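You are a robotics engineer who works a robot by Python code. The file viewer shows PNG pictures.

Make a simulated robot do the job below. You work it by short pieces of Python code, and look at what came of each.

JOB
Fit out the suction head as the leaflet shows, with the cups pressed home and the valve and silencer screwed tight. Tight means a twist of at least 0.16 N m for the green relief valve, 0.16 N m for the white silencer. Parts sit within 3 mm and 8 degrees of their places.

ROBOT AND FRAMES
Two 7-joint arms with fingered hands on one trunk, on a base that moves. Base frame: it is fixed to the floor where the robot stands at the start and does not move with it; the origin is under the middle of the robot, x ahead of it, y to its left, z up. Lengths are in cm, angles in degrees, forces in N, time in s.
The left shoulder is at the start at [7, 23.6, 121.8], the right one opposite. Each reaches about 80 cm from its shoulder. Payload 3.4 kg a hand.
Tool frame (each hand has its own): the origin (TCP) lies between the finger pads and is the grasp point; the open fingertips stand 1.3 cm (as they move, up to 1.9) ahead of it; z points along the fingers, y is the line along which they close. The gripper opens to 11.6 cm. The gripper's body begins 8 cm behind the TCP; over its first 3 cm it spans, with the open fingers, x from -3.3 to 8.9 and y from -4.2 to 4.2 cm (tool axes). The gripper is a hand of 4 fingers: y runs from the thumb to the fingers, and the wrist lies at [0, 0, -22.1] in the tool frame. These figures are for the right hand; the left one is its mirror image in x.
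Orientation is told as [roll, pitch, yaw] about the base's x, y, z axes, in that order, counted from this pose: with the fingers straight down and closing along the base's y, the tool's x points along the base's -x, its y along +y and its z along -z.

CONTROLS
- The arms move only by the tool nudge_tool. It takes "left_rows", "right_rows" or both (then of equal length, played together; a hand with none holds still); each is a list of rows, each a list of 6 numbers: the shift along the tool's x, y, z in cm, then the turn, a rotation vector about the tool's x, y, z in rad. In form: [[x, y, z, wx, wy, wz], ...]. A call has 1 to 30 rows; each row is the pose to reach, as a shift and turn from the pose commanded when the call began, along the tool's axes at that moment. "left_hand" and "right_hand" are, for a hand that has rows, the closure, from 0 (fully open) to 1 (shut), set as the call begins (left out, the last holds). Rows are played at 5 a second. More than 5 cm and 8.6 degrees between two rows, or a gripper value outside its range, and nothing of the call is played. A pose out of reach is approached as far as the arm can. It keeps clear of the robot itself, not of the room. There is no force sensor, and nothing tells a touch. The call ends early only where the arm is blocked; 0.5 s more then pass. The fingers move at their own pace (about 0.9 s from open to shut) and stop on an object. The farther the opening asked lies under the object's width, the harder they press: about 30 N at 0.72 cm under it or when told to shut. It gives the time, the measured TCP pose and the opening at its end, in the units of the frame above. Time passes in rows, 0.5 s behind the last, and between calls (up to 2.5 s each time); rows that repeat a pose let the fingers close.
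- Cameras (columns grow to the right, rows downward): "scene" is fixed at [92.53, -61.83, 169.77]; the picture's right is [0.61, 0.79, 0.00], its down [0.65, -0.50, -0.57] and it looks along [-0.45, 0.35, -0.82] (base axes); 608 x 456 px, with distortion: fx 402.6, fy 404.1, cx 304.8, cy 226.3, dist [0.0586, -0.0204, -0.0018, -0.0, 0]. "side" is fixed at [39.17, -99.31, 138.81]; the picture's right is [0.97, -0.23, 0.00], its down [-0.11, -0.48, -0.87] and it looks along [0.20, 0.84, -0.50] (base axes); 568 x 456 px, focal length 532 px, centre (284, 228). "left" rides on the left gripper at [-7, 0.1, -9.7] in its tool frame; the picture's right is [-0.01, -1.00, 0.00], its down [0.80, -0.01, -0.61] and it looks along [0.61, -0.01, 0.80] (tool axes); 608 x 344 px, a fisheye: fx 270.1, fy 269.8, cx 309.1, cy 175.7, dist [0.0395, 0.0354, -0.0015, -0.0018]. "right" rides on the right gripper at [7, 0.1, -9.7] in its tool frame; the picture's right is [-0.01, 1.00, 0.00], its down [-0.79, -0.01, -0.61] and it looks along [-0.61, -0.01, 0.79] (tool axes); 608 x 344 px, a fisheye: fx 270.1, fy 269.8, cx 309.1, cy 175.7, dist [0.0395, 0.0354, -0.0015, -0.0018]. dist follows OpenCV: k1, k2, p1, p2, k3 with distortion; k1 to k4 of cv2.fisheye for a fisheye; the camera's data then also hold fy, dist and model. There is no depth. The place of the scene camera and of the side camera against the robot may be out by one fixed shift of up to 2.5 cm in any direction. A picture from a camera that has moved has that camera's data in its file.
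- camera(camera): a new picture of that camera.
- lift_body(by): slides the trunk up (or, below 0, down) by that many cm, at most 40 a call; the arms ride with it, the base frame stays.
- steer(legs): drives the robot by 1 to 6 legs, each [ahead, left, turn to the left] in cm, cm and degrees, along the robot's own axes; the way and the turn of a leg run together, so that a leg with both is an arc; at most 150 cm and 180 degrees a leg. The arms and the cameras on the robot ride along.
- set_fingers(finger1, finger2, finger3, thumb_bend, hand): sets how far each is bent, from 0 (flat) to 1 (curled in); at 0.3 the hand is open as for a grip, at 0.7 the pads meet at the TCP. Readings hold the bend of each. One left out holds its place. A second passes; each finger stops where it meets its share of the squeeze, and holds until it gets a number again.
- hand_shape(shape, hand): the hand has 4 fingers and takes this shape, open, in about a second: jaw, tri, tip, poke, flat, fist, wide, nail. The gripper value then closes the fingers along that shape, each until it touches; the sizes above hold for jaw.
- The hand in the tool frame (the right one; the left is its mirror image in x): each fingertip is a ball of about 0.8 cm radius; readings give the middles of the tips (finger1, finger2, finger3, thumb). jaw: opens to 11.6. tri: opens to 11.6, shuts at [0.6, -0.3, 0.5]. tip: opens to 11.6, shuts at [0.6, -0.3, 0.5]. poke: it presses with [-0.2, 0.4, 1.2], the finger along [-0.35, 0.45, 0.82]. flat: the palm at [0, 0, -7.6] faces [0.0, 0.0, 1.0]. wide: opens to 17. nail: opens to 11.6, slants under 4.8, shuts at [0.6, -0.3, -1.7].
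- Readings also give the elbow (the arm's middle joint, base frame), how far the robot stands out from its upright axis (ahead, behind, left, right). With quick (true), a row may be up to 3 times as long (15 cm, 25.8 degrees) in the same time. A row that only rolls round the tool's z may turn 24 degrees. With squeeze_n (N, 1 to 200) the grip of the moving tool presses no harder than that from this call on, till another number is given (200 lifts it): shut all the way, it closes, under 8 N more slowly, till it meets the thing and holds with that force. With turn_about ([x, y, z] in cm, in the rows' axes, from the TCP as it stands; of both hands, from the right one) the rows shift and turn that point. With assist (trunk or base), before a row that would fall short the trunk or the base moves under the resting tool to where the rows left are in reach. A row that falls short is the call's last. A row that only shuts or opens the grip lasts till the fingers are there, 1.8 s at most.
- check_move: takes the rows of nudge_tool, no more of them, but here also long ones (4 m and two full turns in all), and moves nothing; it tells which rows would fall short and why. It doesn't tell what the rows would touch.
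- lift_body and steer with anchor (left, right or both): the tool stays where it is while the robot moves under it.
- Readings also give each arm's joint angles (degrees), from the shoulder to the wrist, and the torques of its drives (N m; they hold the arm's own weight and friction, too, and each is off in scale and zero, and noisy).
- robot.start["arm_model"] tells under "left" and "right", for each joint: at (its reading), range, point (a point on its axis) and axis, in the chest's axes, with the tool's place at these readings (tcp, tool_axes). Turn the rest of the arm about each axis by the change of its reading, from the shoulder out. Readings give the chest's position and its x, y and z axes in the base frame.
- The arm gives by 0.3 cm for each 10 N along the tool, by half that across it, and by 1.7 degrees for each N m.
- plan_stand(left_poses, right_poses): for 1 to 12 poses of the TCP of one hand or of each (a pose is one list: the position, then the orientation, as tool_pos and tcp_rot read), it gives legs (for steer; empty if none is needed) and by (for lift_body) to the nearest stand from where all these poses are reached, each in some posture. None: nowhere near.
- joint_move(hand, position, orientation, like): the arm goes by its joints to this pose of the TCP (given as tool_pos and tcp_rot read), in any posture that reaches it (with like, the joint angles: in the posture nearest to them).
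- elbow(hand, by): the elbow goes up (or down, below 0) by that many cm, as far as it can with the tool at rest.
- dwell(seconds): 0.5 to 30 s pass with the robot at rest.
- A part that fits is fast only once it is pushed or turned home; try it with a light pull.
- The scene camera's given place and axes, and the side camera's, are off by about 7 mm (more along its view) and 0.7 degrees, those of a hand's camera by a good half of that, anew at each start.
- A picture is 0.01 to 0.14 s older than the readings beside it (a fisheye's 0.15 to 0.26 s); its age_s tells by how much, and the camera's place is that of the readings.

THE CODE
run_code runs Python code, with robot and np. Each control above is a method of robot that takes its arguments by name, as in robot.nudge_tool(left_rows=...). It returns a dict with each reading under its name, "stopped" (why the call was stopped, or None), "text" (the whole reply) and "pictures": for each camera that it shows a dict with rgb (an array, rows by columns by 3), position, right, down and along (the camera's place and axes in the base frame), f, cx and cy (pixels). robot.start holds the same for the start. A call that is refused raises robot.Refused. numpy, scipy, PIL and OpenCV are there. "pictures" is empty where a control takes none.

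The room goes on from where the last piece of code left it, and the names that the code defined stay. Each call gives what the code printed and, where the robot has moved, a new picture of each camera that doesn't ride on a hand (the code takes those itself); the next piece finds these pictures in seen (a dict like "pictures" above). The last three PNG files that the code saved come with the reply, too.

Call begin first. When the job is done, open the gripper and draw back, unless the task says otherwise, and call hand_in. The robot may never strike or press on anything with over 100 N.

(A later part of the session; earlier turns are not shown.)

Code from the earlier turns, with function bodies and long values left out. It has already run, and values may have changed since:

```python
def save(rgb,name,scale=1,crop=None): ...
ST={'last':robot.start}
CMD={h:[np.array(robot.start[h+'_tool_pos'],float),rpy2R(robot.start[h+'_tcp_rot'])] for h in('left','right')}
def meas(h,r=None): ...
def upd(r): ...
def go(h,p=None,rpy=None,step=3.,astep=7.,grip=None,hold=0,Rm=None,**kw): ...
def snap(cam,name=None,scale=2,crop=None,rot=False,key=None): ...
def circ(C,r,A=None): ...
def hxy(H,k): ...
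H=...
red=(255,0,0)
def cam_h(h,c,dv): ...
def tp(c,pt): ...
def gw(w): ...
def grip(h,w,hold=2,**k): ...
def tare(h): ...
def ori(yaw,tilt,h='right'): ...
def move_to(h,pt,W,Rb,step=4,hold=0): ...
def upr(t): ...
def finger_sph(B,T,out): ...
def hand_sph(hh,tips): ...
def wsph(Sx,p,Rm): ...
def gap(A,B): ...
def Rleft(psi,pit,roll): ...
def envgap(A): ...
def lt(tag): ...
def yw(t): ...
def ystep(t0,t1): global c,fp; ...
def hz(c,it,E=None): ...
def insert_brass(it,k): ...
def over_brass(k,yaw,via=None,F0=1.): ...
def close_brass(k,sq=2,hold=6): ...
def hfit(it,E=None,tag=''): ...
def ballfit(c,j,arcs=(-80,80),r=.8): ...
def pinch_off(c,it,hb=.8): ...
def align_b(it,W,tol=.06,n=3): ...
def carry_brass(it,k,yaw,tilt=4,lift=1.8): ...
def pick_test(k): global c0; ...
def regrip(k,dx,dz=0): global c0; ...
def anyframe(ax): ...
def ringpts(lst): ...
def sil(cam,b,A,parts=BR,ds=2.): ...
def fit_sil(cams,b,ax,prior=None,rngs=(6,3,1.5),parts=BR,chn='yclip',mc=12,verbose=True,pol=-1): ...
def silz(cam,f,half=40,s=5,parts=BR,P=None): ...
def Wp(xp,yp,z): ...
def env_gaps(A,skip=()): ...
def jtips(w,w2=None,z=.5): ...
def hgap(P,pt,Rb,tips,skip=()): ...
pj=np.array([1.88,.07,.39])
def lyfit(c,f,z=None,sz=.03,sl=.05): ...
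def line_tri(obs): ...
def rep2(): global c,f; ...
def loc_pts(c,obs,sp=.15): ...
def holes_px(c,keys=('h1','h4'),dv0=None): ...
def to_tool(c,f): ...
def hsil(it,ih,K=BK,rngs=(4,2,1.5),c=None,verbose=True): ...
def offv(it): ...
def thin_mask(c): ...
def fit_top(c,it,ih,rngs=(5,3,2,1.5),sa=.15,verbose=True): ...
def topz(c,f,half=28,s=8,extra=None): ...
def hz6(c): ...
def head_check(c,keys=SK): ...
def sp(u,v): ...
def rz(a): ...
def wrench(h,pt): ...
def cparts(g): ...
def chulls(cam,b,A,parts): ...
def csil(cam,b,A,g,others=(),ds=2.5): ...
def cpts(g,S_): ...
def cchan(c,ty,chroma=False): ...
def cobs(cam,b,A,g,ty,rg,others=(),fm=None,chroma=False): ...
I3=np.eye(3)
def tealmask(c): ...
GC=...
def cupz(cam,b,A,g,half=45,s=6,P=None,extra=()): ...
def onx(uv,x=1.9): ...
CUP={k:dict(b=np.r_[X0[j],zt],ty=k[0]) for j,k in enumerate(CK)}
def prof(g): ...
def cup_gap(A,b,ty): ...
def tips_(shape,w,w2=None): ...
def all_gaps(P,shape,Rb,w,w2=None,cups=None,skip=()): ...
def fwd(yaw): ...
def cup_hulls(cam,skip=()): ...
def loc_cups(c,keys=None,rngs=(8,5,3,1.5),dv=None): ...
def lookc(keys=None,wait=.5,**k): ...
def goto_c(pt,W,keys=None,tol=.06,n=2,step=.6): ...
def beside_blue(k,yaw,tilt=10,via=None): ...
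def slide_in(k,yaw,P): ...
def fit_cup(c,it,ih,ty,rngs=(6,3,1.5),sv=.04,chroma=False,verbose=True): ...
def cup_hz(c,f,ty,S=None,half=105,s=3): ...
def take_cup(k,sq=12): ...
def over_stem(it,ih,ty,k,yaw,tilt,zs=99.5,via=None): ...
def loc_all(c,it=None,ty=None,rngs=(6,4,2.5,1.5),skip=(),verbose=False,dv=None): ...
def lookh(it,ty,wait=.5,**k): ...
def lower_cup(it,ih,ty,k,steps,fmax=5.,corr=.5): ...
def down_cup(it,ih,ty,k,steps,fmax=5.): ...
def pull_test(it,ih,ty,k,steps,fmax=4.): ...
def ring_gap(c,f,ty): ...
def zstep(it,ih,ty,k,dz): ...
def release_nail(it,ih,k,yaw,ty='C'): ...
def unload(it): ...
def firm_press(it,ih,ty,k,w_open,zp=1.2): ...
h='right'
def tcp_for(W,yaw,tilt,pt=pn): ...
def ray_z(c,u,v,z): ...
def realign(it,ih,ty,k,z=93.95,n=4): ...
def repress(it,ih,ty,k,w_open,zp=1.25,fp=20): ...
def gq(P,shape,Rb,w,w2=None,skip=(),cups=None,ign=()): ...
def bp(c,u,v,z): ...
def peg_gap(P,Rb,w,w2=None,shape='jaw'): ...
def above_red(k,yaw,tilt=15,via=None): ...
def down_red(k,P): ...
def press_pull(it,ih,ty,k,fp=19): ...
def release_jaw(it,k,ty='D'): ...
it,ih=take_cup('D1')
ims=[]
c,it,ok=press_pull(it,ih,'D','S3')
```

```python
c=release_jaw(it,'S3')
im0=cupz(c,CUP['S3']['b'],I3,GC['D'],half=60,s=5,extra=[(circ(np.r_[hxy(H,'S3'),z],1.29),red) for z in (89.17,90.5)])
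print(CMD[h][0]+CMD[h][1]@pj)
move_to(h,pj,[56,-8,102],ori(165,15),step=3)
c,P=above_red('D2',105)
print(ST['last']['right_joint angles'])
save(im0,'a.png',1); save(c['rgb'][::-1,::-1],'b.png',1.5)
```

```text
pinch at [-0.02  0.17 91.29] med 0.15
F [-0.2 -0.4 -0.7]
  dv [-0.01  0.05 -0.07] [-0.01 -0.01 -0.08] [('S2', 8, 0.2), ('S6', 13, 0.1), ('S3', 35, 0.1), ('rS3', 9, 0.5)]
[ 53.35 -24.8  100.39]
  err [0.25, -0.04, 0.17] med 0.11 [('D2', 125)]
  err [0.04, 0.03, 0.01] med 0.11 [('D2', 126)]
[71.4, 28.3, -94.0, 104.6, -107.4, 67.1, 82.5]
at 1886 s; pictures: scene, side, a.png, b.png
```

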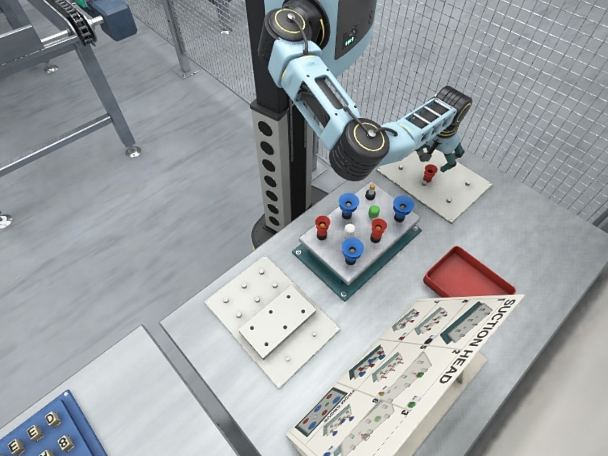

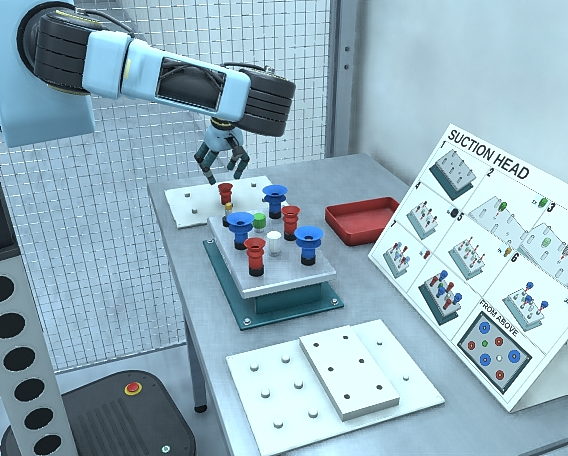

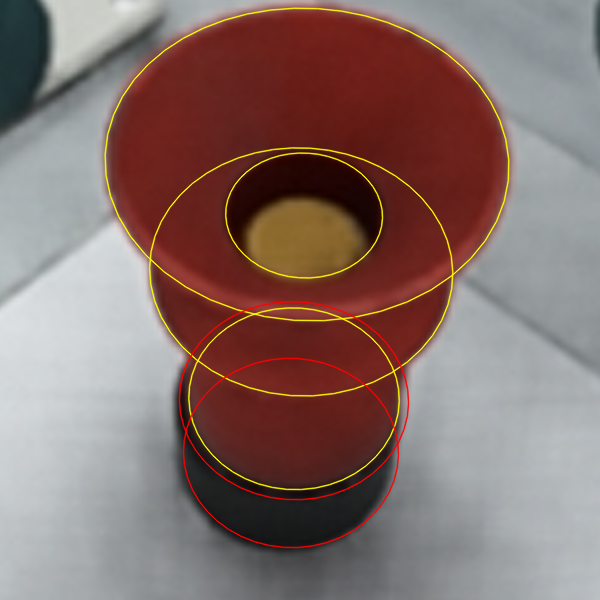

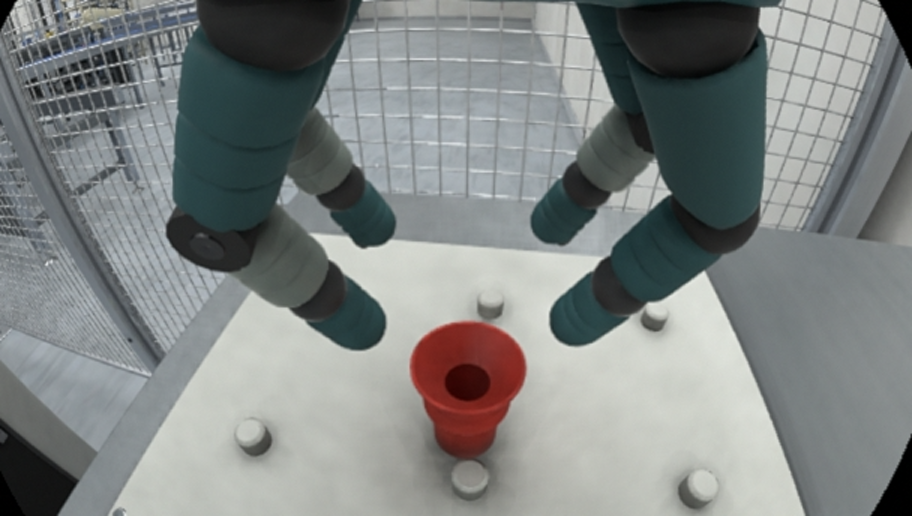

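```python
print(all_gaps(P,'jaw',ori(105,15),4.5,skip=('D2',))[:3])
c=down_red('D2',P+[0,0,.08])
ims=[cupz(c,CUP['D2']['b'],I3,GC['D'],half=105,s=3)]
it,ih=take_cup('D2')
save(np.hstack(ims),'a.png',1)
```

```text
[(6.73, 'plate'), (8.29, 'column'), (8.67, 'S4')]
  at [0.04 0.07 2.29] F [-0.2 -0.1  0.2] med 0.12
  at [-0.06 -0.01  0.  ] F [-0.1  0.  -0.1] med 0.12
  err [0.05, 0.02, -0.01] med 0.11 [('D2', 122)]
  err [-0.06, 0.02, -0.06] med 0.11 [('D2', 129)]
  err [0.01, 0.06, 0.05] med 0.11 [('D2', 121)]
  err [0.01, 0.05, 0.05] med 0.12 [('D2', 126)]
   cup base moved in hand [ 0.01  0.2  -0.05] tilt 1.3 n [11, 10, 52, 8] med 0.11 w 1.03
[[1.84, 1.83, 0.41], [-1.89, 0.65, 0.41], [-1.85, -0.35, 0.39], [1.81, -1.51, 0.36]]
   cup base moved in hand [ 0.01  0.2  -0.08] tilt 1.4 n [35, 10, 50, 10] med 0.13 w 1.02
at 1898 s; pictures: scene, side, a.png
```

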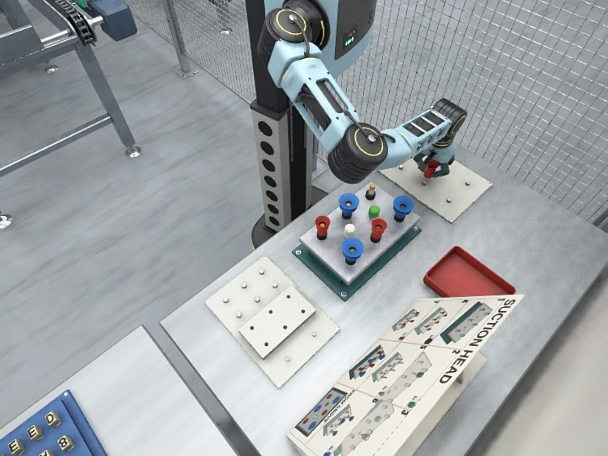

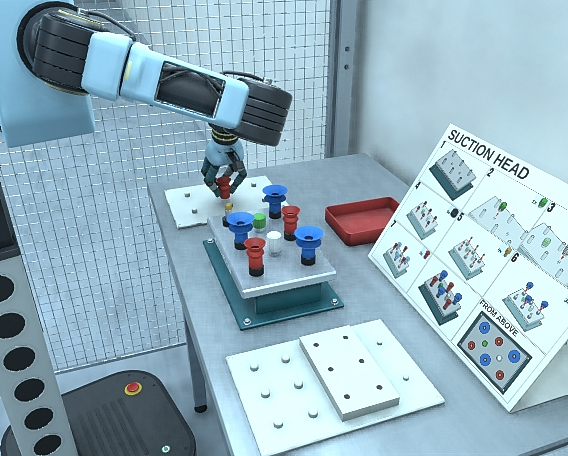

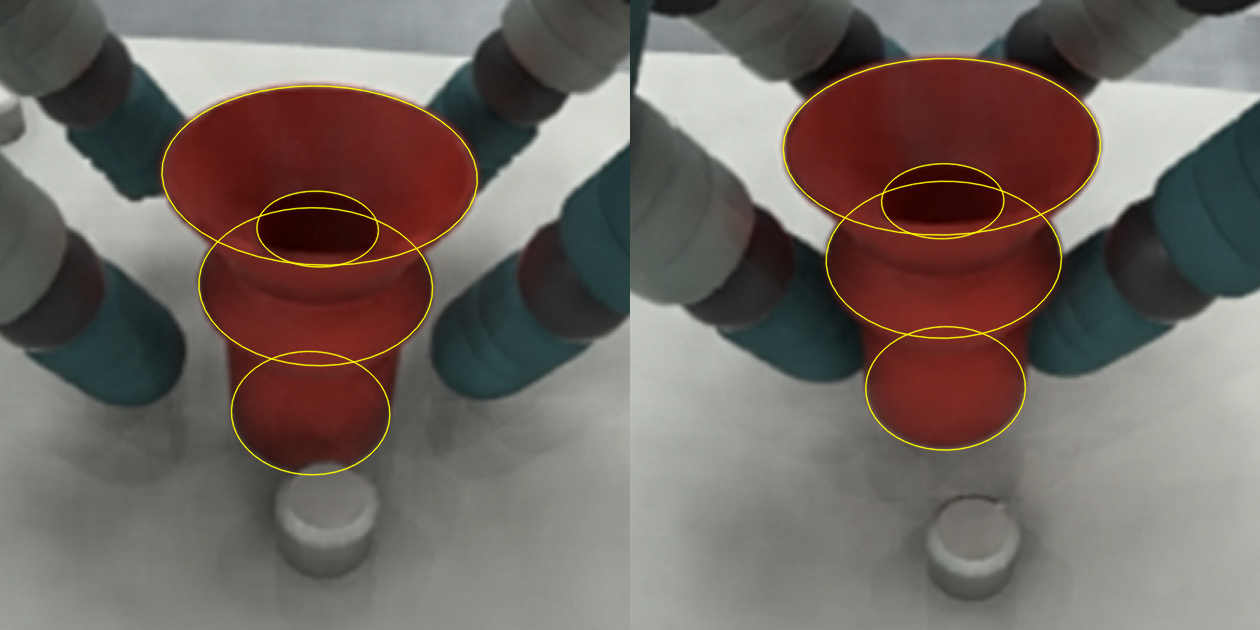

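```python
ims=[]
c,it=over_stem(it,ih,'D','S1',139,15)
print(ST['last']['right_joint angles'])
save(np.hstack(ims),'a.png',1); save(c['rgb'][::-1,::-1],'b.png',2)
```

```text
gaps [(0.24, 'rS1'), (1.52, 'plate'), (2.1, 'S4')] open [(0.91, 'rS1'), (1.5, 'plate'), (1.83, 'S4')]
  dv [-0.04 -0.08  0.05] [0.83 1.28 0.18] [('S4', 19, 0.2), ('S2', 17, 0.2), ('bS1', 24, 0.5), ('sS1', 16, 0.3), ('rS1', 11, 0.5)]
   cup base moved in hand [ 0.    0.17 -0.04] tilt 0.2 n [27, 9, 53, 27] med 0.14 w 0.97
  err [0.07, -0.11, -0.62] axis [0.043, -0.002] med 0.20 ['S4', 'S2', 'bS1', 'sS1', 'rS1']
   cup base moved in hand [ 0.01  0.17 -0.04] tilt 0.2 n [36, 9, 53, 27] med 0.13 w 0.97
  err [-0.0, -0.12, 0.02] axis [0.041, -0.003] med 0.17 ['S4', 'S2', 'bS1', 'sS1', 'rS1']
   cup base moved in hand [ 0.01  0.17 -0.04] tilt 0.2 n [34, 9, 52, 27] med 0.13 w 0.97
  err [-0.03, 0.11, 0.02] axis [0.035, 0.0] med 0.16 ['S4', 'S2', 'bS1', 'sS1', 'rS1']
   cup base moved in hand [ 0.01  0.17 -0.05] tilt 0.2 n [32, 9, 48, 27] med 0.13 w 0.97
  err [-0.06, -0.04, -0.06] axis [0.042, -0.003] med 0.15 ['S4', 'S2', 'bS1', 'sS1', 'rS1']
   cup base moved in hand [ 0.01  0.17 -0.04] tilt 0.2 n [35, 9, 52, 27] med 0.13 w 0.97
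  err [0.04, -0.02, 0.01] axis [0.041, -0.003] med 0.16 ['S4', 'S2', 'bS1', 'sS1', 'rS1']
[71.5, 73.6, -87.6, 134.2, -90.2, 76.0, 29.7]
at 1908 s; pictures: scene, side, a.png, b.png
```

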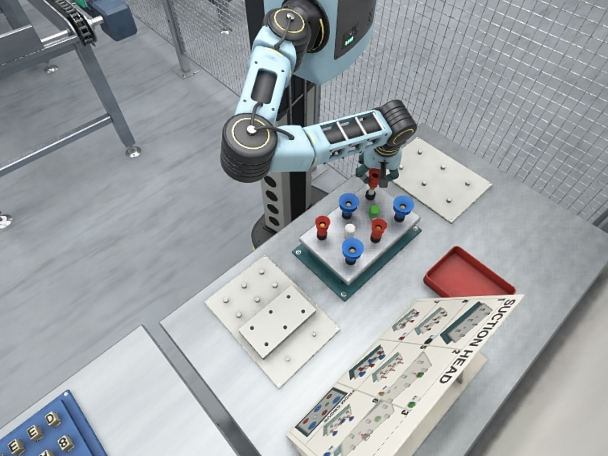

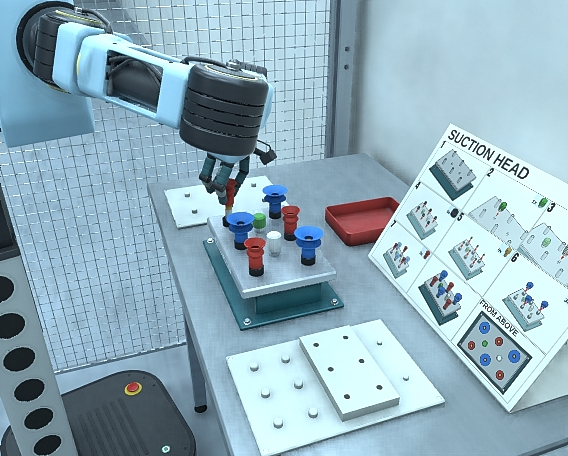

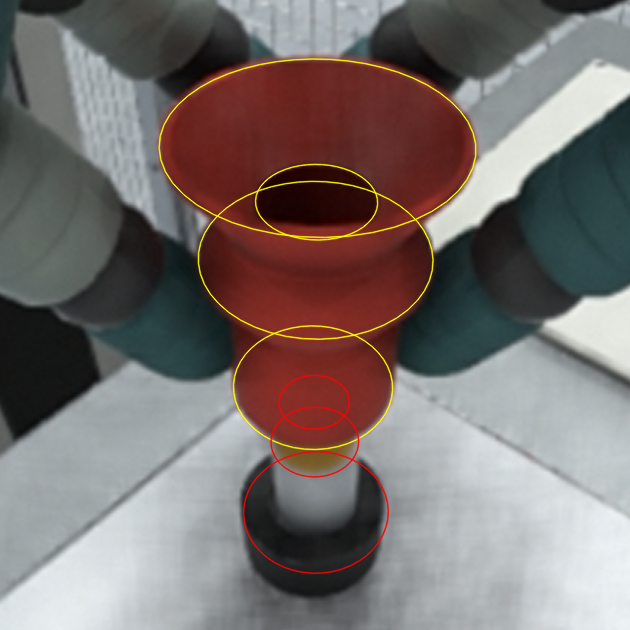

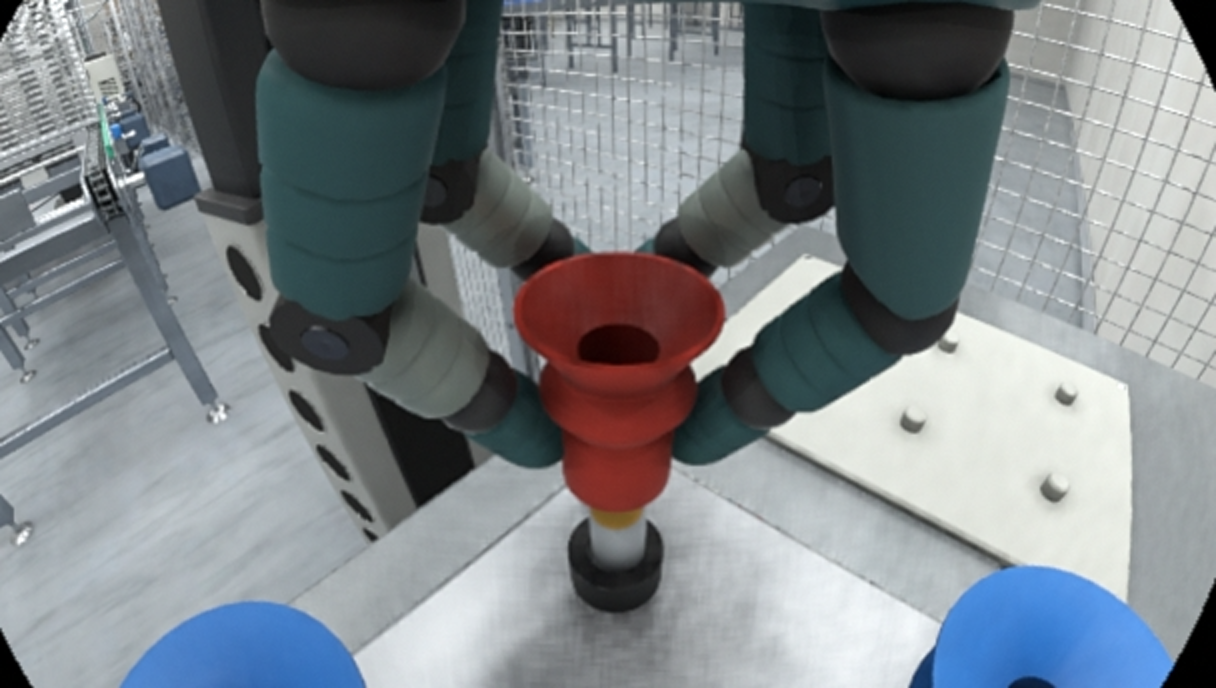

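```python
tare(h); go(h,CMD[h][0]+[0,0,-.65],step=.25,hold=1); c=snap(h); f=fit_cup(c,it,ih,'D',sv=.3); print(wrench(h,it['b'])[0].round(1))
assert np.linalg.norm(f['b']-it['b'])<.15
c,it,ok=down_cup(it,ih,'D','S1',[.35]*6+[.3,.2]+[.15]*4,fmax=6)
print(ok,'gap',ring_gap(c,it,'D'))
save(cup_hz(c,it,'D',hxy(H,'S1')),'a.png',1)
```

```text
cup base moved in hand [ 0.02  0.16 -0.05] tilt 0.4 n [34, 9, 54, 27] med 0.13 w 0.97
[-0.3  0.  -0.5]
  base [ 0.06 -0.03  2.36] cmdz 2.43 F [-0.   0.4 -1.8] in hand [ 0.01  0.16 -0.04] axis [0.02 0.01] w 0.97
  base [ 0.04 -0.09  1.91] cmdz 2.08 F [ 0.1  0.4 -2. ] in hand [ 0.01  0.17 -0.05] axis [0.02 0.01] w 0.97
  base [ 0.07 -0.2   1.61] cmdz 1.74 F [ 0.1  0.3 -1.7] in hand [ 0.03  0.14 -0.06] axis [0.03 0.04] w 0.94
  base [ 0.1  -0.12  1.26] cmdz 1.39 F [ 0.1  0.4 -1.8] in hand [ 0.03  0.14 -0.06] axis [0.04 0.04] w 0.94
  base [ 0.02 -0.14  0.87] cmdz 1.05 F [-0.6  0.3 -1. ] in hand [ 0.05  0.13 -0.07] axis [0.02 0.05] w 0.94
  base [ 0.02 -0.15  0.65] cmdz 0.70 F [-0.8 -0.1 -2.5] in hand [ 0.05  0.12 -0.08] axis [0.03 0.04] w 0.94
  base [-0.01 -0.22  0.33] cmdz 0.41 F [-0.6 -0.4 -2.5] in hand [ 0.04  0.12 -0.08] axis [0.03 0.04] w 0.95
  base [ 0.06 -0.16  0.23] cmdz 0.21 F [-0.9 -1.2 -2.9] in hand [ 0.01  0.11 -0.09] axis [0.04 0.01] w 0.95
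  base [ 0.12 -0.13  0.17] cmdz 0.07 F [-2.4 -1.7 -5.5] in hand [ 0.04  0.08 -0.12] axis [0.   0.01] w 0.99
  base [ 0.13 -0.12  0.17] cmdz -0.05 F [-3.  -1.8 -8.1] in hand [ 0.05  0.07 -0.16] axis [-0.01  0.  ] w 1.01
False gap 0.010171556237758006
at 1916 s; pictures: scene, side, a.png
```

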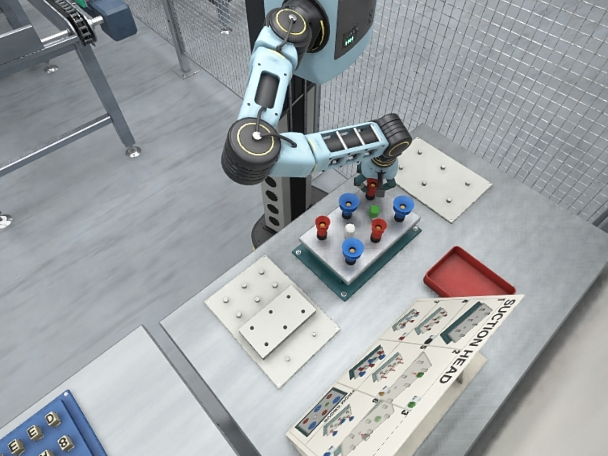

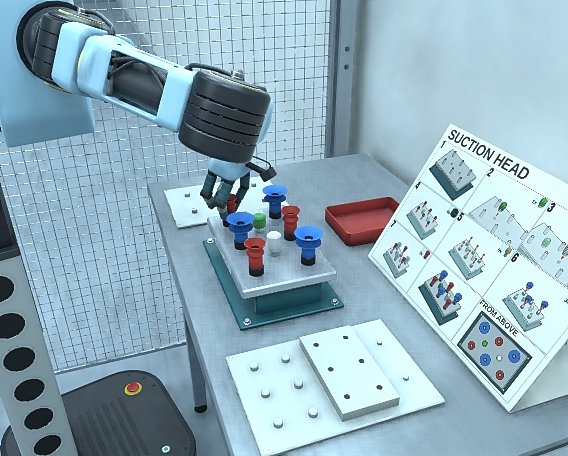

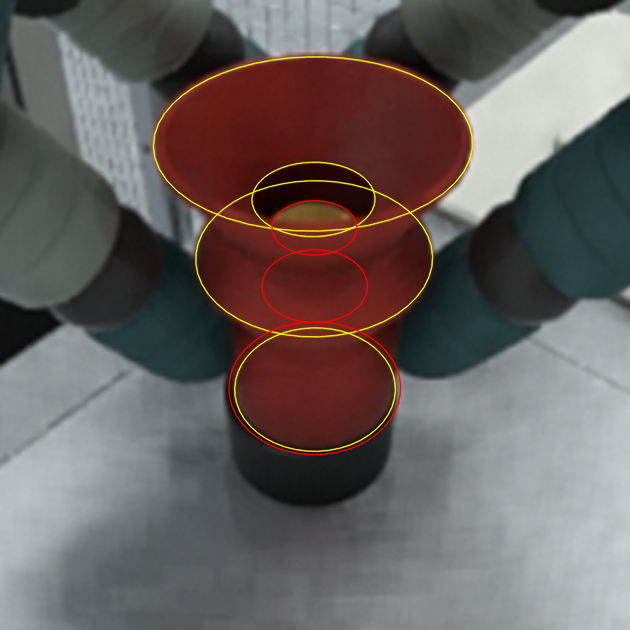

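```python
ims=[]
c,it,ok=press_pull(it,ih,'D','S1')
print(ok); save(np.hstack(ims),'a.png',1)
```

```text
[[1.86, 1.75, 0.39], [-1.94, 0.58, 0.4], [-1.88, -0.28, 0.38], [1.82, -1.59, 0.4]]
  dz -0.15 gap 0.031 base z 0.21 F [ -3.8  -2.4 -10.7] in hand [ 0.08  0.07 -0.25] w 1.08
  dz -0.15 gap 0.038 base z 0.19 F [ -2.7  -2.9 -13.3] in hand [ 0.02  0.07 -0.26] w 1.08
  dz -0.15 gap 0.013 base z 0.17 F [ -3.   -2.5 -15.9] in hand [ 0.    0.08 -0.29] w 1.07
  dz -0.15 gap 0.018 base z 0.15 F [ -2.4  -2.5 -19. ] in hand [ 0.01  0.08 -0.32] w 1.08
  dz 0.15 gap 0.031 base z 0.18 F [-2.7 -3.1 -2.3] in hand [ 0.02  0.08 -0.25] w 1.08
  dz 0.15 gap 0.027 base z 0.13 F [-3.3 -3.1  0.3] in hand [ 0.05  0.07 -0.23] w 1.08
  dz 0.15 gap 0.025 base z 0.13 F [-2.6 -4.2  2.8] in hand [ 0.13  0.07 -0.21] w 1.08
  dz 0.15 gap 0.019 base z 0.20 F [-2.8 -4.3  6. ] in hand [ 0.12  0.07 -0.19] w 1.07
  dz 0.15 gap 0.276 base z 0.50 F [-2.5 -3.8  4.2] in hand [ 0.09  0.07 -0.17] w 1.07
  dz 0.15 gap 0.319 base z 0.54 F [-2.3 -3.8  4.6] in hand [ 0.09  0.09 -0.17] w 1.07
GAP pushed 0.02 pulled 0.32 at 4.6 N
False
at 1924 s; pictures: scene, side, a.png
```

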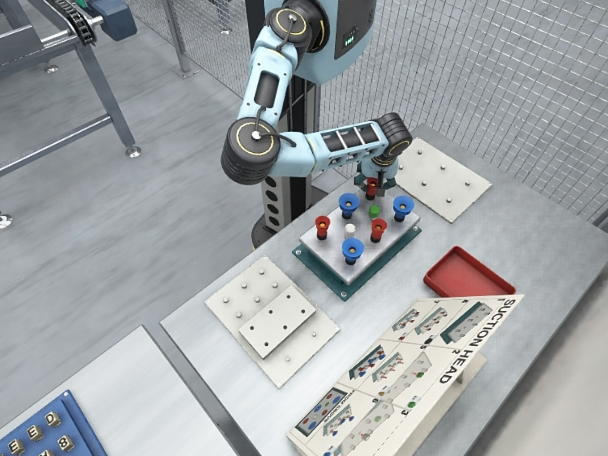

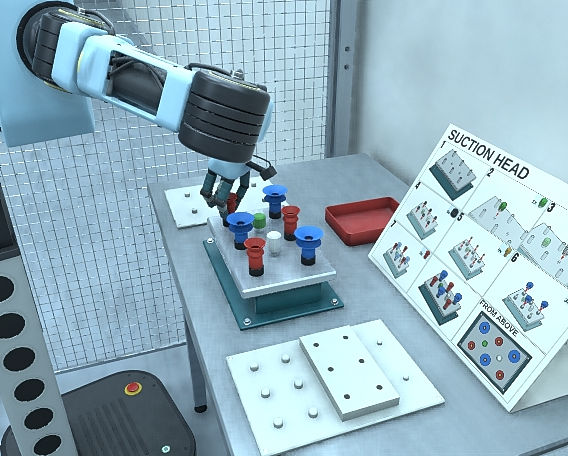

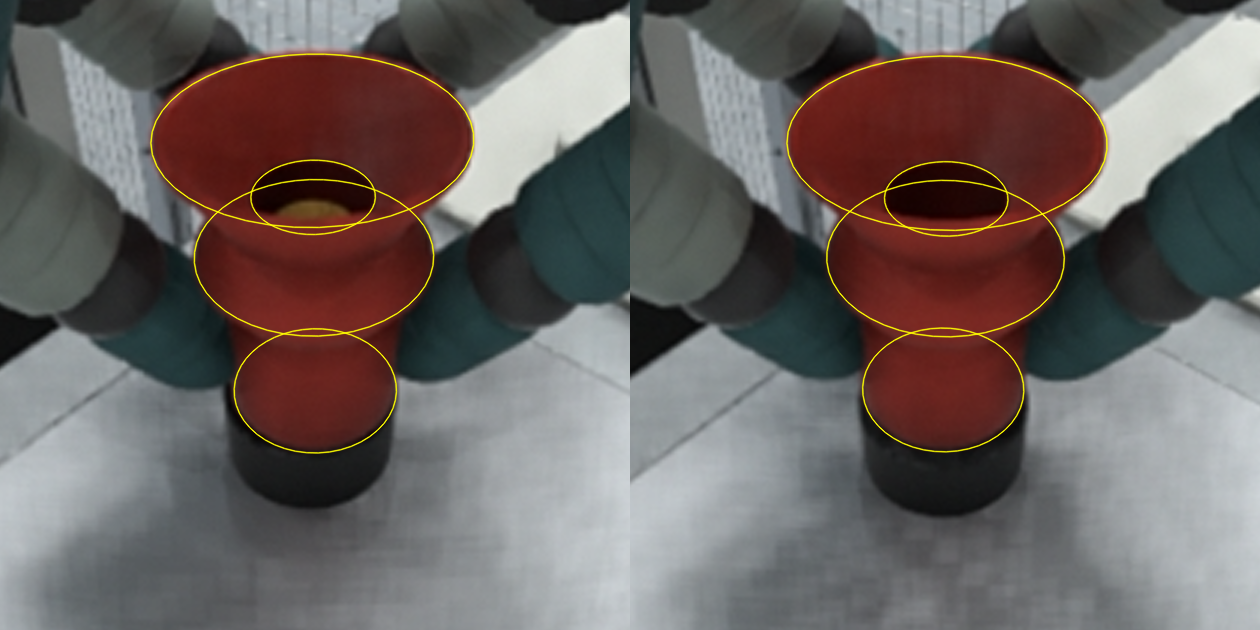

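```python
def zs2(it,ih,ty,k,d):
    go(h,CMD[h][0]+np.array(d,float),step=.2,hold=1); c=snap(h); c=cam_h(h,c,np.zeros(6)); f=fit_cup(c,it,ih,ty,rngs=(5,2,1.5),verbose=False,sv=.5); F=wrench(h,it['b'])[0]
    print('  d',np.round(d,2).tolist(),'gap %.3f'%ring_gap(c,f,ty),'tcpz %.2f cmd %.2f'%(meas(h)[0][2],CMD[h][0][2]),'F',F.round(1),'in hand',(f['b']-ih['b']).round(2),'w',ST['last']['right_width']); return c,f,F
c,it,F=zs2(it,ih,'D','S1',[0,0,0])
c,it,F=zs2(it,ih,'D','S1',[.08,.1,0])
c,it,F=zs2(it,ih,'D','S1',[.04,.05,0])
for dz in (.15,.15,.15,-.15,-.15,-.15): c,it,F=zs2(it,ih,'D','S1',[0,0,dz])
```

```text
d [0, 0, 0] gap 0.262 tcpz 92.89 cmd 92.97 F [-1.6 -2.4 -2.1] in hand [ 0.04  0.09 -0.2 ] w 1.07
  d [0.08, 0.1, 0.0] gap 0.248 tcpz 92.91 cmd 92.97 F [-0.6 -1.7  0.7] in hand [ 0.05  0.09 -0.2 ] w 1.07
  d [0.04, 0.05, 0.0] gap 0.220 tcpz 92.90 cmd 92.97 F [ 0.2 -0.2  2. ] in hand [ 0.09  0.12 -0.2 ] w 1.06
  d [0.0, 0.0, 0.15] gap 0.211 tcpz 93.03 cmd 93.12 F [ 0.9 -0.1  2.4] in hand [ 0.12  0.12 -0.21] w 1.06
  d [0.0, 0.0, 0.15] gap 0.418 tcpz 92.98 cmd 93.27 F [0.1 1.  2.8] in hand [ 0.02  0.12 -0.18] w 1.06
  d [0.0, 0.0, 0.15] gap 0.582 tcpz 93.18 cmd 93.42 F [0.6 0.7 2.5] in hand [ 0.02  0.12 -0.19] w 1.06
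  d [0.0, 0.0, -0.15] gap 0.657 tcpz 93.14 cmd 93.27 F [-0.1  0.5 -1.6] in hand [ 0.    0.12 -0.18] w 1.06
  d [0.0, 0.0, -0.15] gap 0.654 tcpz 93.11 cmd 93.12 F [-0.1  0.3 -1. ] in hand [ 0.04  0.12 -0.2 ] w 1.06
  d [0.0, 0.0, -0.15] gap 0.431 tcpz 92.89 cmd 92.97 F [ 0.1  1.3 -1.4] in hand [ 0.05  0.12 -0.22] w 1.06
at 1929 s; pictures: scene, side
```

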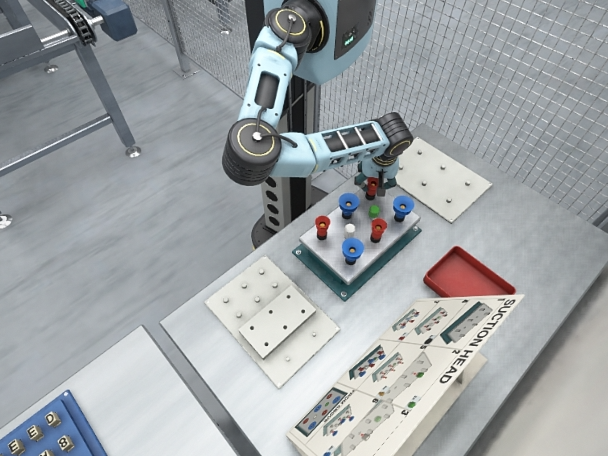

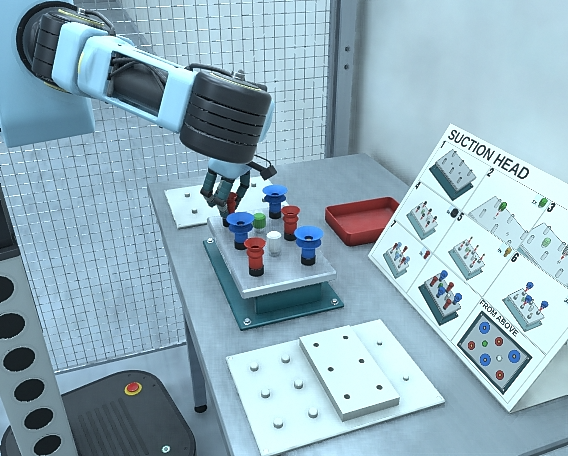

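```python
for dz in [-.2]*3+[-.15]*9:
    c,it,F=zs2(it,ih,'D','S1',[0,0,dz])
    if F[2]<-25: break
upd(robot.dwell(seconds=.5))
print('pull')
for dz in [.4,.3,.2]+[.12]*9:
    c,it,F=zs2(it,ih,'D','S1',[0,0,dz])
    if F[2]>12 or ring_gap(c,it,'D')>.25: break
save(cup_hz(c,it,'D'),'a.png',1)
```

```text
d [0.0, 0.0, -0.2] gap 0.317 tcpz 92.57 cmd 92.77 F [-0.   0.6 -1.9] in hand [ 0.05  0.12 -0.21] w 1.06
  d [0.0, 0.0, -0.2] gap 0.168 tcpz 92.56 cmd 92.57 F [ 0.3  0.4 -3.2] in hand [ 0.03  0.11 -0.2 ] w 1.06
  d [0.0, 0.0, -0.2] gap 0.033 tcpz 92.52 cmd 92.37 F [ 0.4  1.3 -8.1] in hand [ 0.02  0.1  -0.27] w 1.09
  d [0.0, 0.0, -0.15] gap 0.044 tcpz 92.44 cmd 92.22 F [ -0.2   1.6 -10.7] in hand [ 0.02  0.1  -0.28] w 1.08
  d [0.0, 0.0, -0.15] gap 0.031 tcpz 92.42 cmd 92.07 F [  0.9   1.7 -14.3] in hand [ 0.04  0.11 -0.33] w 1.09
  d [0.0, 0.0, -0.15] gap 0.037 tcpz 92.47 cmd 91.92 F [  1.5   1.5 -19.5] in hand [ 0.05  0.12 -0.35] w 1.11
  d [0.0, 0.0, -0.15] gap 0.042 tcpz 92.33 cmd 91.77 F [ -0.5   0.2 -19.1] in hand [ 0.02  0.2  -0.47] w 1.21
  d [0.0, 0.0, -0.15] gap 0.038 tcpz 92.30 cmd 91.62 F [ -0.3   0.1 -22.2] in hand [-0.02  0.22 -0.48] w 1.22
  d [0.0, 0.0, -0.15] gap 0.040 tcpz 92.18 cmd 91.47 F [ -1.1  -0.7 -22.5] in hand [-0.06  0.25 -0.57] w 1.22
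  d [0.0, 0.0, -0.15] gap 0.069 tcpz 91.92 cmd 91.32 F [ -0.8  -0.2 -19.9] in hand [-0.12  0.25 -0.78] w 1.22
  d [0.0, 0.0, -0.15] gap 0.057 tcpz 91.87 cmd 91.17 F [ -1.5  -1.2 -21.7] in hand [-0.15  0.25 -0.84] w 1.24
  d [0.0, 0.0, -0.15] gap 0.053 tcpz 91.64 cmd 91.02 F [ -0.9  -0.2 -22.5] in hand [-0.15  0.26 -0.92] w 1.24
pull
  d [0.0, 0.0, 0.4] gap 0.067 tcpz 91.65 cmd 91.42 F [ -1.2  -0.5 -12.4] in hand [-0.19  0.26 -1.02] w 1.2
  d [0.0, 0.0, 0.3] gap 0.071 tcpz 91.80 cmd 91.72 F [-2.1 -3.1 -3.7] in hand [-0.18  0.25 -0.94] w 1.19
  d [0.0, 0.0, 0.2] gap 0.037 tcpz 91.85 cmd 91.92 F [-2.  -3.1 -0.4] in hand [-0.16  0.25 -0.92] w 1.2
  d [0.0, 0.0, 0.12] gap 0.069 tcpz 91.93 cmd 92.04 F [-1.6 -3.2  4.3] in hand [-0.16  0.24 -0.89] w 1.19
  d [0.0, 0.0, 0.12] gap 0.051 tcpz 91.97 cmd 92.16 F [-2.1 -3.3  5.7] in hand [-0.15  0.25 -0.86] w 1.17
  d [0.0, 0.0, 0.12] gap 0.052 tcpz 91.96 cmd 92.28 F [-1.9 -3.4  7.7] in hand [-0.12  0.21 -0.84] w 1.16
  d [0.0, 0.0, 0.12] gap 0.388 tcpz 92.41 cmd 92.40 F [-0.4 -2.1  2.4] in hand [-0.11  0.23 -0.87] w 1.16
at 1941 s; pictures: scene, side, a.png
```

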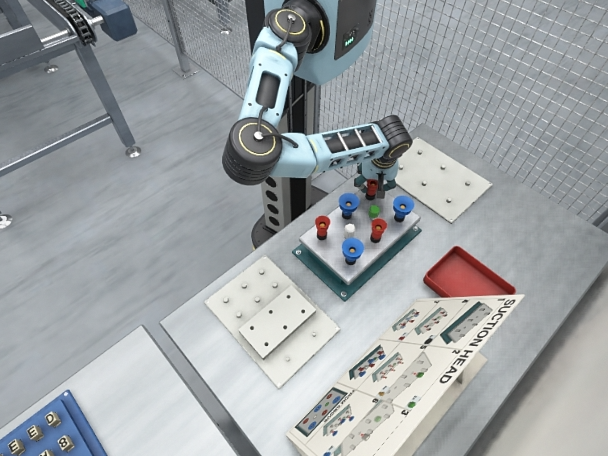

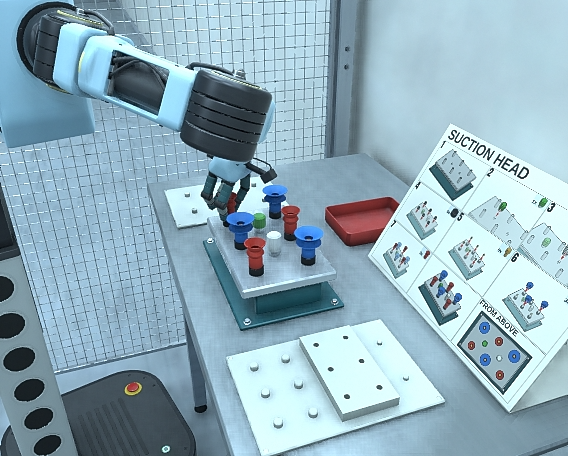

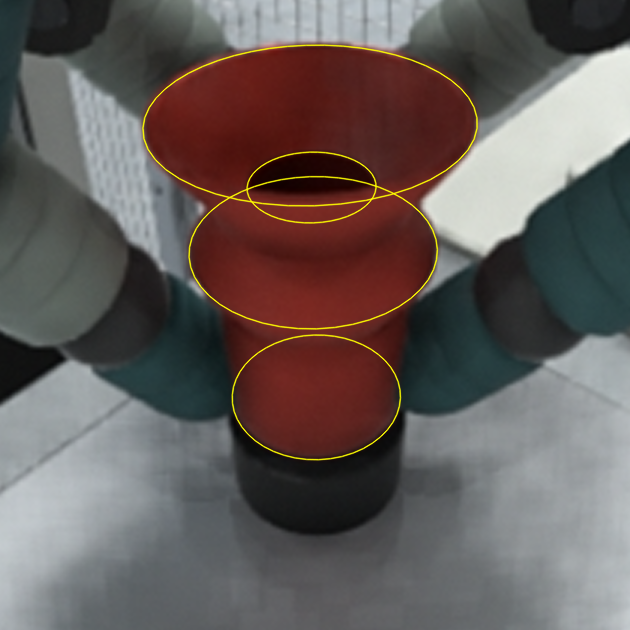

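```python
for dz in [-.15]*5:
    c,it,F=zs2(it,ih,'D','S1',[0,0,dz])
    if F[2]<-3: break
grip(h,4.5,hold=4,squeeze_n=20); CUP['S1']=dict(b=np.r_[hxy(H,'S1'),90.53],ty='D')
def goto_h(W,n=3,tol=.06,step=.7):
    for i in range(n+1):
        c=lookh(None,None); e=W-tp(c,pj); print('  err',e.round(2).tolist(),'med %.2f'%c['med'],c['used'])
        assert np.linalg.norm(e)<.9 and c['med']<.4
        if (np.linalg.norm(e[:2])<tol and abs(e[2])<.08) or i==n: return c
        go(h,CMD[h][0]+e*(1 if i==0 else .7),step=step,hold=0)
c=lookh(None,None); print(tp(c,pj)-CUP['S1']['b'])
go(h,CMD[h][0]+CUP['S1']['b']+[0,0,4.25]-tp(c,pj),step=.7,hold=0)
c=goto_h(CUP['S1']['b']+[0,0,4.25])
save(cupz(c,CUP['S1']['b'],I3,GC['D'],half=90,s=3),'a.png',1)
```

```text
d [0.0, 0.0, -0.15] gap 0.464 tcpz 92.33 cmd 92.25 F [-0.7 -1.9 -3.8] in hand [-0.14  0.24 -0.86] w 1.16
[0.1  0.07 0.72]
  err [-0.03, -0.03, -0.02] med 0.11 ['S4', 'S2', 'S1', 'rS1']
at 1947 s; pictures: scene, side, a.png
```

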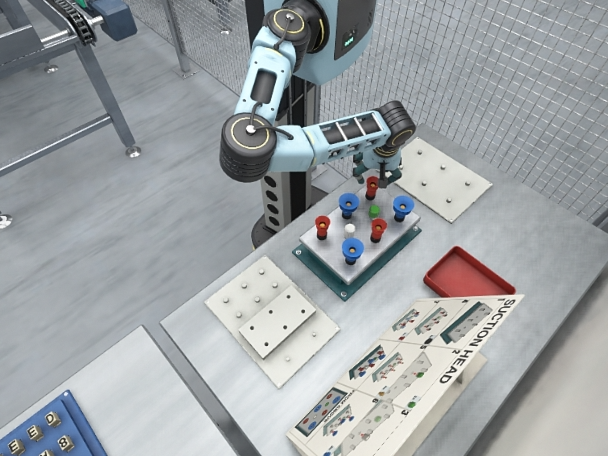

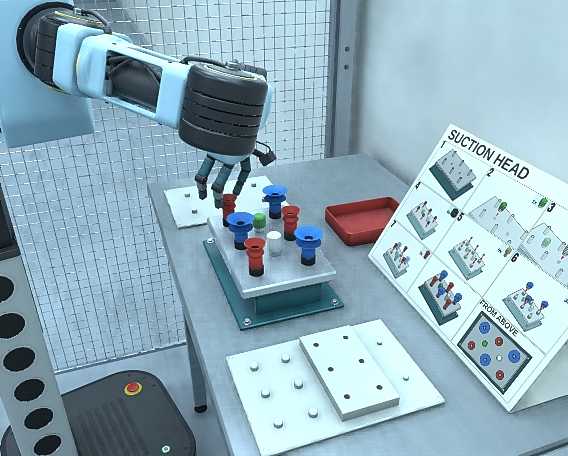

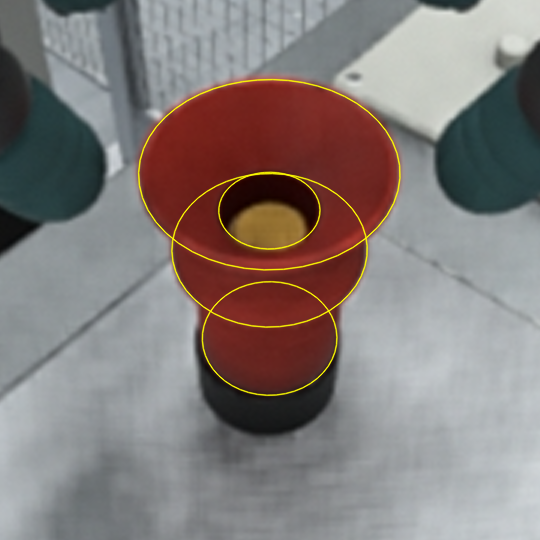

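```python
def lip_test(k,sq=2,steps=(.15,)*4,fmax=5.5):
    ty=CUP[k]['ty']; c=ST['cam']; ih=to_tool(c,dict(b=CUP[k]['b'],ax=np.array([0,0,1.]))); it=dict(ih); tare(h); g0=ring_gap(c,ih,ty); print('gap before %.3f'%g0)
    ims.append(cup_hz(c,it,ty,half=90,s=3))
    go(h,grip=1.,hold=6,squeeze_n=sq); print(ST['last']['right_fingertips']); up=0
    for dz in (0,)+tuple(steps):
        c,it,F=zs2(it,ih,ty,k,[0,0,dz]); up+=dz
        if F[2]>fmax: break
    g1=ring_gap(c,it,ty); ims.append(cup_hz(c,it,ty,half=90,s=3)); print('LIP TEST',k,'rose %.2f after hand went up %.2f'%(g1-g0,up))
    if g1-g0>.15: go(h,CMD[h][0]-[0,0,up],step=.3,hold=1)
    grip(h,2*GC[ty][4]+.9,hold=4,squeeze_n=20); return g1-g0
ims=[]
d=lip_test('S1')
save(np.hstack(ims),'a.png',1)
```

```text
gap before 0.059
[[1.91, 2.34, 0.49], [-1.84, 0.8, 0.38], [-1.84, -0.61, 0.41], [2.01, -2.49, 0.4]]
  d [0, 0, 0] gap 0.081 tcpz 95.70 cmd 95.78 F [ 0.  -0.   0.4] in hand [ 0.03 -0.05 -0.12] w 2.12
  d [0.0, 0.0, 0.15] gap 0.162 tcpz 95.94 cmd 95.93 F [ 0.1 -0.3  0.6] in hand [ 0.02 -0.04 -0.12] w 2.12
  d [0.0, 0.0, 0.15] gap 0.294 tcpz 95.96 cmd 96.08 F [-0.  -0.4  2.1] in hand [ 0.02 -0.05 -0.11] w 2.12
  d [0.0, 0.0, 0.15] gap 0.424 tcpz 96.21 cmd 96.23 F [ 0.2 -0.2  0.5] in hand [ 0.02 -0.04 -0.11] w 2.12
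  d [0.0, 0.0, 0.15] gap 0.560 tcpz 96.35 cmd 96.38 F [-0.  -0.4  2.2] in hand [ 0.   -0.04 -0.09] w 2.12
LIP TEST S1 rose 0.50 after hand went up 0.60
at 1955 s; pictures: scene, side, a.png
```

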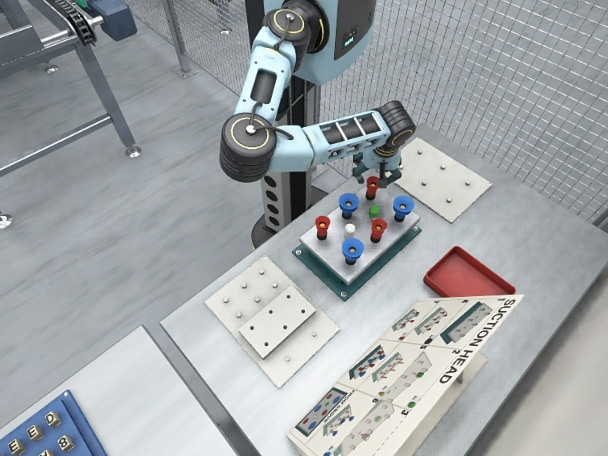

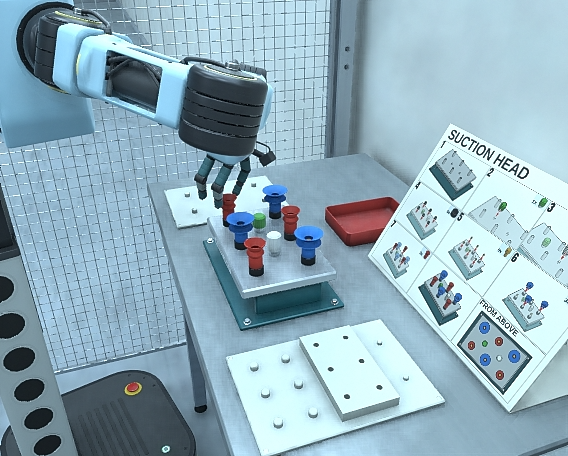

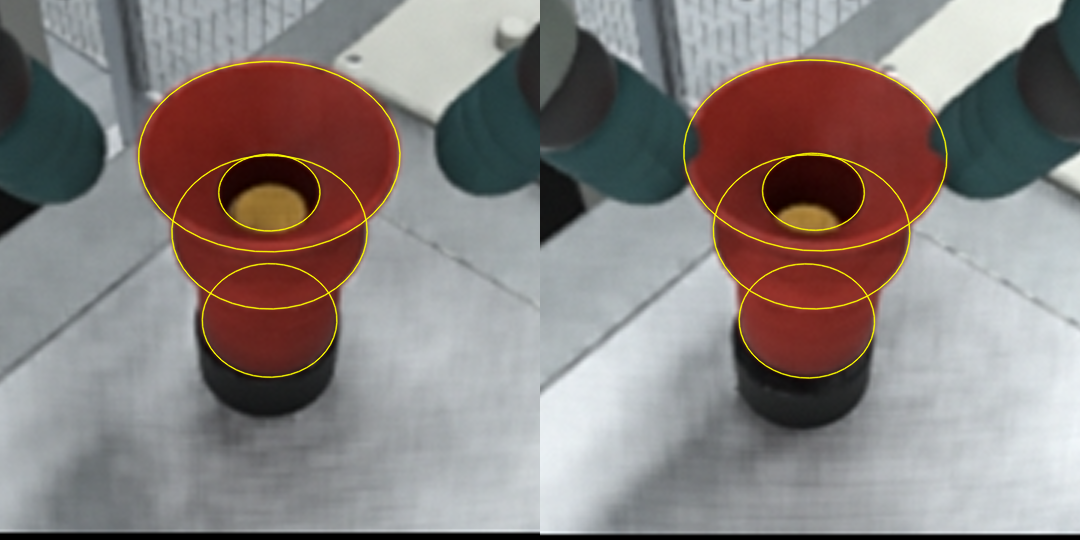

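```python
def neck_press(k,fp=18):
    ty=CUP[k]['ty']; W=CUP[k]['b']+[0,0,1.35]; c=lookh(None,None)
    go(h,CMD[h][0]+W-tp(c,pj),step=.7,hold=0); grip(h,3.4,hold=2); c=goto_h(W,tol=.05)
    ih=to_tool(c,dict(b=CUP[k]['b'],ax=np.array([0,0,1.]))); it=dict(ih); tare(h)
    go(h,grip=1.,hold=4,squeeze_n=30)
    for dz in[0,-.2]+[-.15]*8:
        c,it,F=zs2(it,ih,ty,k,[0,0,dz])
        if F[2]<-fp: break
    upd(robot.dwell(seconds=.5))
    go(h,CMD[h][0]+[0,0,.035*(-F[2]-6)],step=.2,hold=0); print('eased to',wrench(h,it['b'])[0].round(1))
    grip(h,4.5,hold=4,squeeze_n=20); return F
neck_press('S1')
c=lookh(None,None); W=CUP['S1']['b']+[0,0,4.2]; e=W-tp(c,pj); print(e.round(2))
go(h,CMD[h][0]+[e[0],e[1],.3],hold=0); go(h,CMD[h][0]+[0,0,e[2]-.3],step=.7,hold=0)
c=goto_h(W); ims=[]
d=lip_test('S1')
save(np.hstack(ims),'a.png',1)
```

```text
err [-0.03, -0.03, 0.03] med 0.08 ['S4', 'S2', 'S1', 'rS1']
  d [0, 0, 0] gap 0.168 tcpz 92.80 cmd 92.89 F [-0.2 -0.2  0.3] in hand [ 0.07  0.03 -0.18] w 1.23
  d [0.0, 0.0, -0.2] gap 0.112 tcpz 92.72 cmd 92.69 F [-0.7 -0.6 -2.8] in hand [ 0.07  0.02 -0.18] w 1.23
  d [0.0, 0.0, -0.15] gap -0.005 tcpz 92.68 cmd 92.54 F [-0.6 -1.6 -8.3] in hand [ 0.07  0.02 -0.22] w 1.23
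  d [0.0, 0.0, -0.15] gap 0.008 tcpz 92.63 cmd 92.39 F [-0.2 -2.3 -7.5] in hand [ 0.02  0.03 -0.22] w 1.23
  d [0.0, 0.0, -0.15] gap 0.031 tcpz 92.58 cmd 92.24 F [  0.2  -1.9 -13.4] in hand [ 0.03  0.03 -0.26] w 1.25
  d [0.0, 0.0, -0.15] gap 0.017 tcpz 92.50 cmd 92.09 F [  0.5  -1.5 -16.7] in hand [ 0.    0.04 -0.28] w 1.26
  d [0.0, 0.0, -0.15] gap 0.033 tcpz 92.53 cmd 91.94 F [  0.9  -0.9 -19.7] in hand [ 0.    0.06 -0.35] w 1.28
eased to [ 0.3 -1.6 -5.9]
[-0.08  0.02  3.32]
  err [0.06, 0.0, -0.01] med 0.08 ['S4', 'S2', 'S1', 'rS1']
  err [0.01, -0.0, 0.06] med 0.08 ['S4', 'S2', 'S1', 'rS1']
gap before 0.035
[[1.99, 2.29, 0.47], [-1.93, 0.74, 0.37], [-1.88, -0.74, 0.37], [1.88, -2.38, 0.37]]
  d [0, 0, 0] gap 0.027 tcpz 95.72 cmd 95.73 F [0.5 0.6 0.4] in hand [ 0.07 -0.05 -0.09] w 2.17
  d [0.0, 0.0, 0.15] gap 0.027 tcpz 95.82 cmd 95.88 F [0.2 0.4 3.3] in hand [ 0.08 -0.03 -0.01] w 2.16
  d [0.0, 0.0, 0.15] gap 0.026 tcpz 95.80 cmd 96.03 F [0.6 0.3 2.9] in hand [ 0.15 -0.04  0.06] w 2.16
  d [0.0, 0.0, 0.15] gap 0.000 tcpz 96.21 cmd 96.18 F [ 0. -0.  1.] in hand [ 0.14 -0.03  0.3 ] w 2.15
  d [0.0, 0.0, 0.15] gap -0.027 tcpz 96.31 cmd 96.33 F [0.3 0.1 0.1] in hand [ 0.24 -0.05  0.53] w 2.17
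LIP TEST S1 rose -0.06 after hand went up 0.60
at 1978 s; pictures: scene, side, a.png
```

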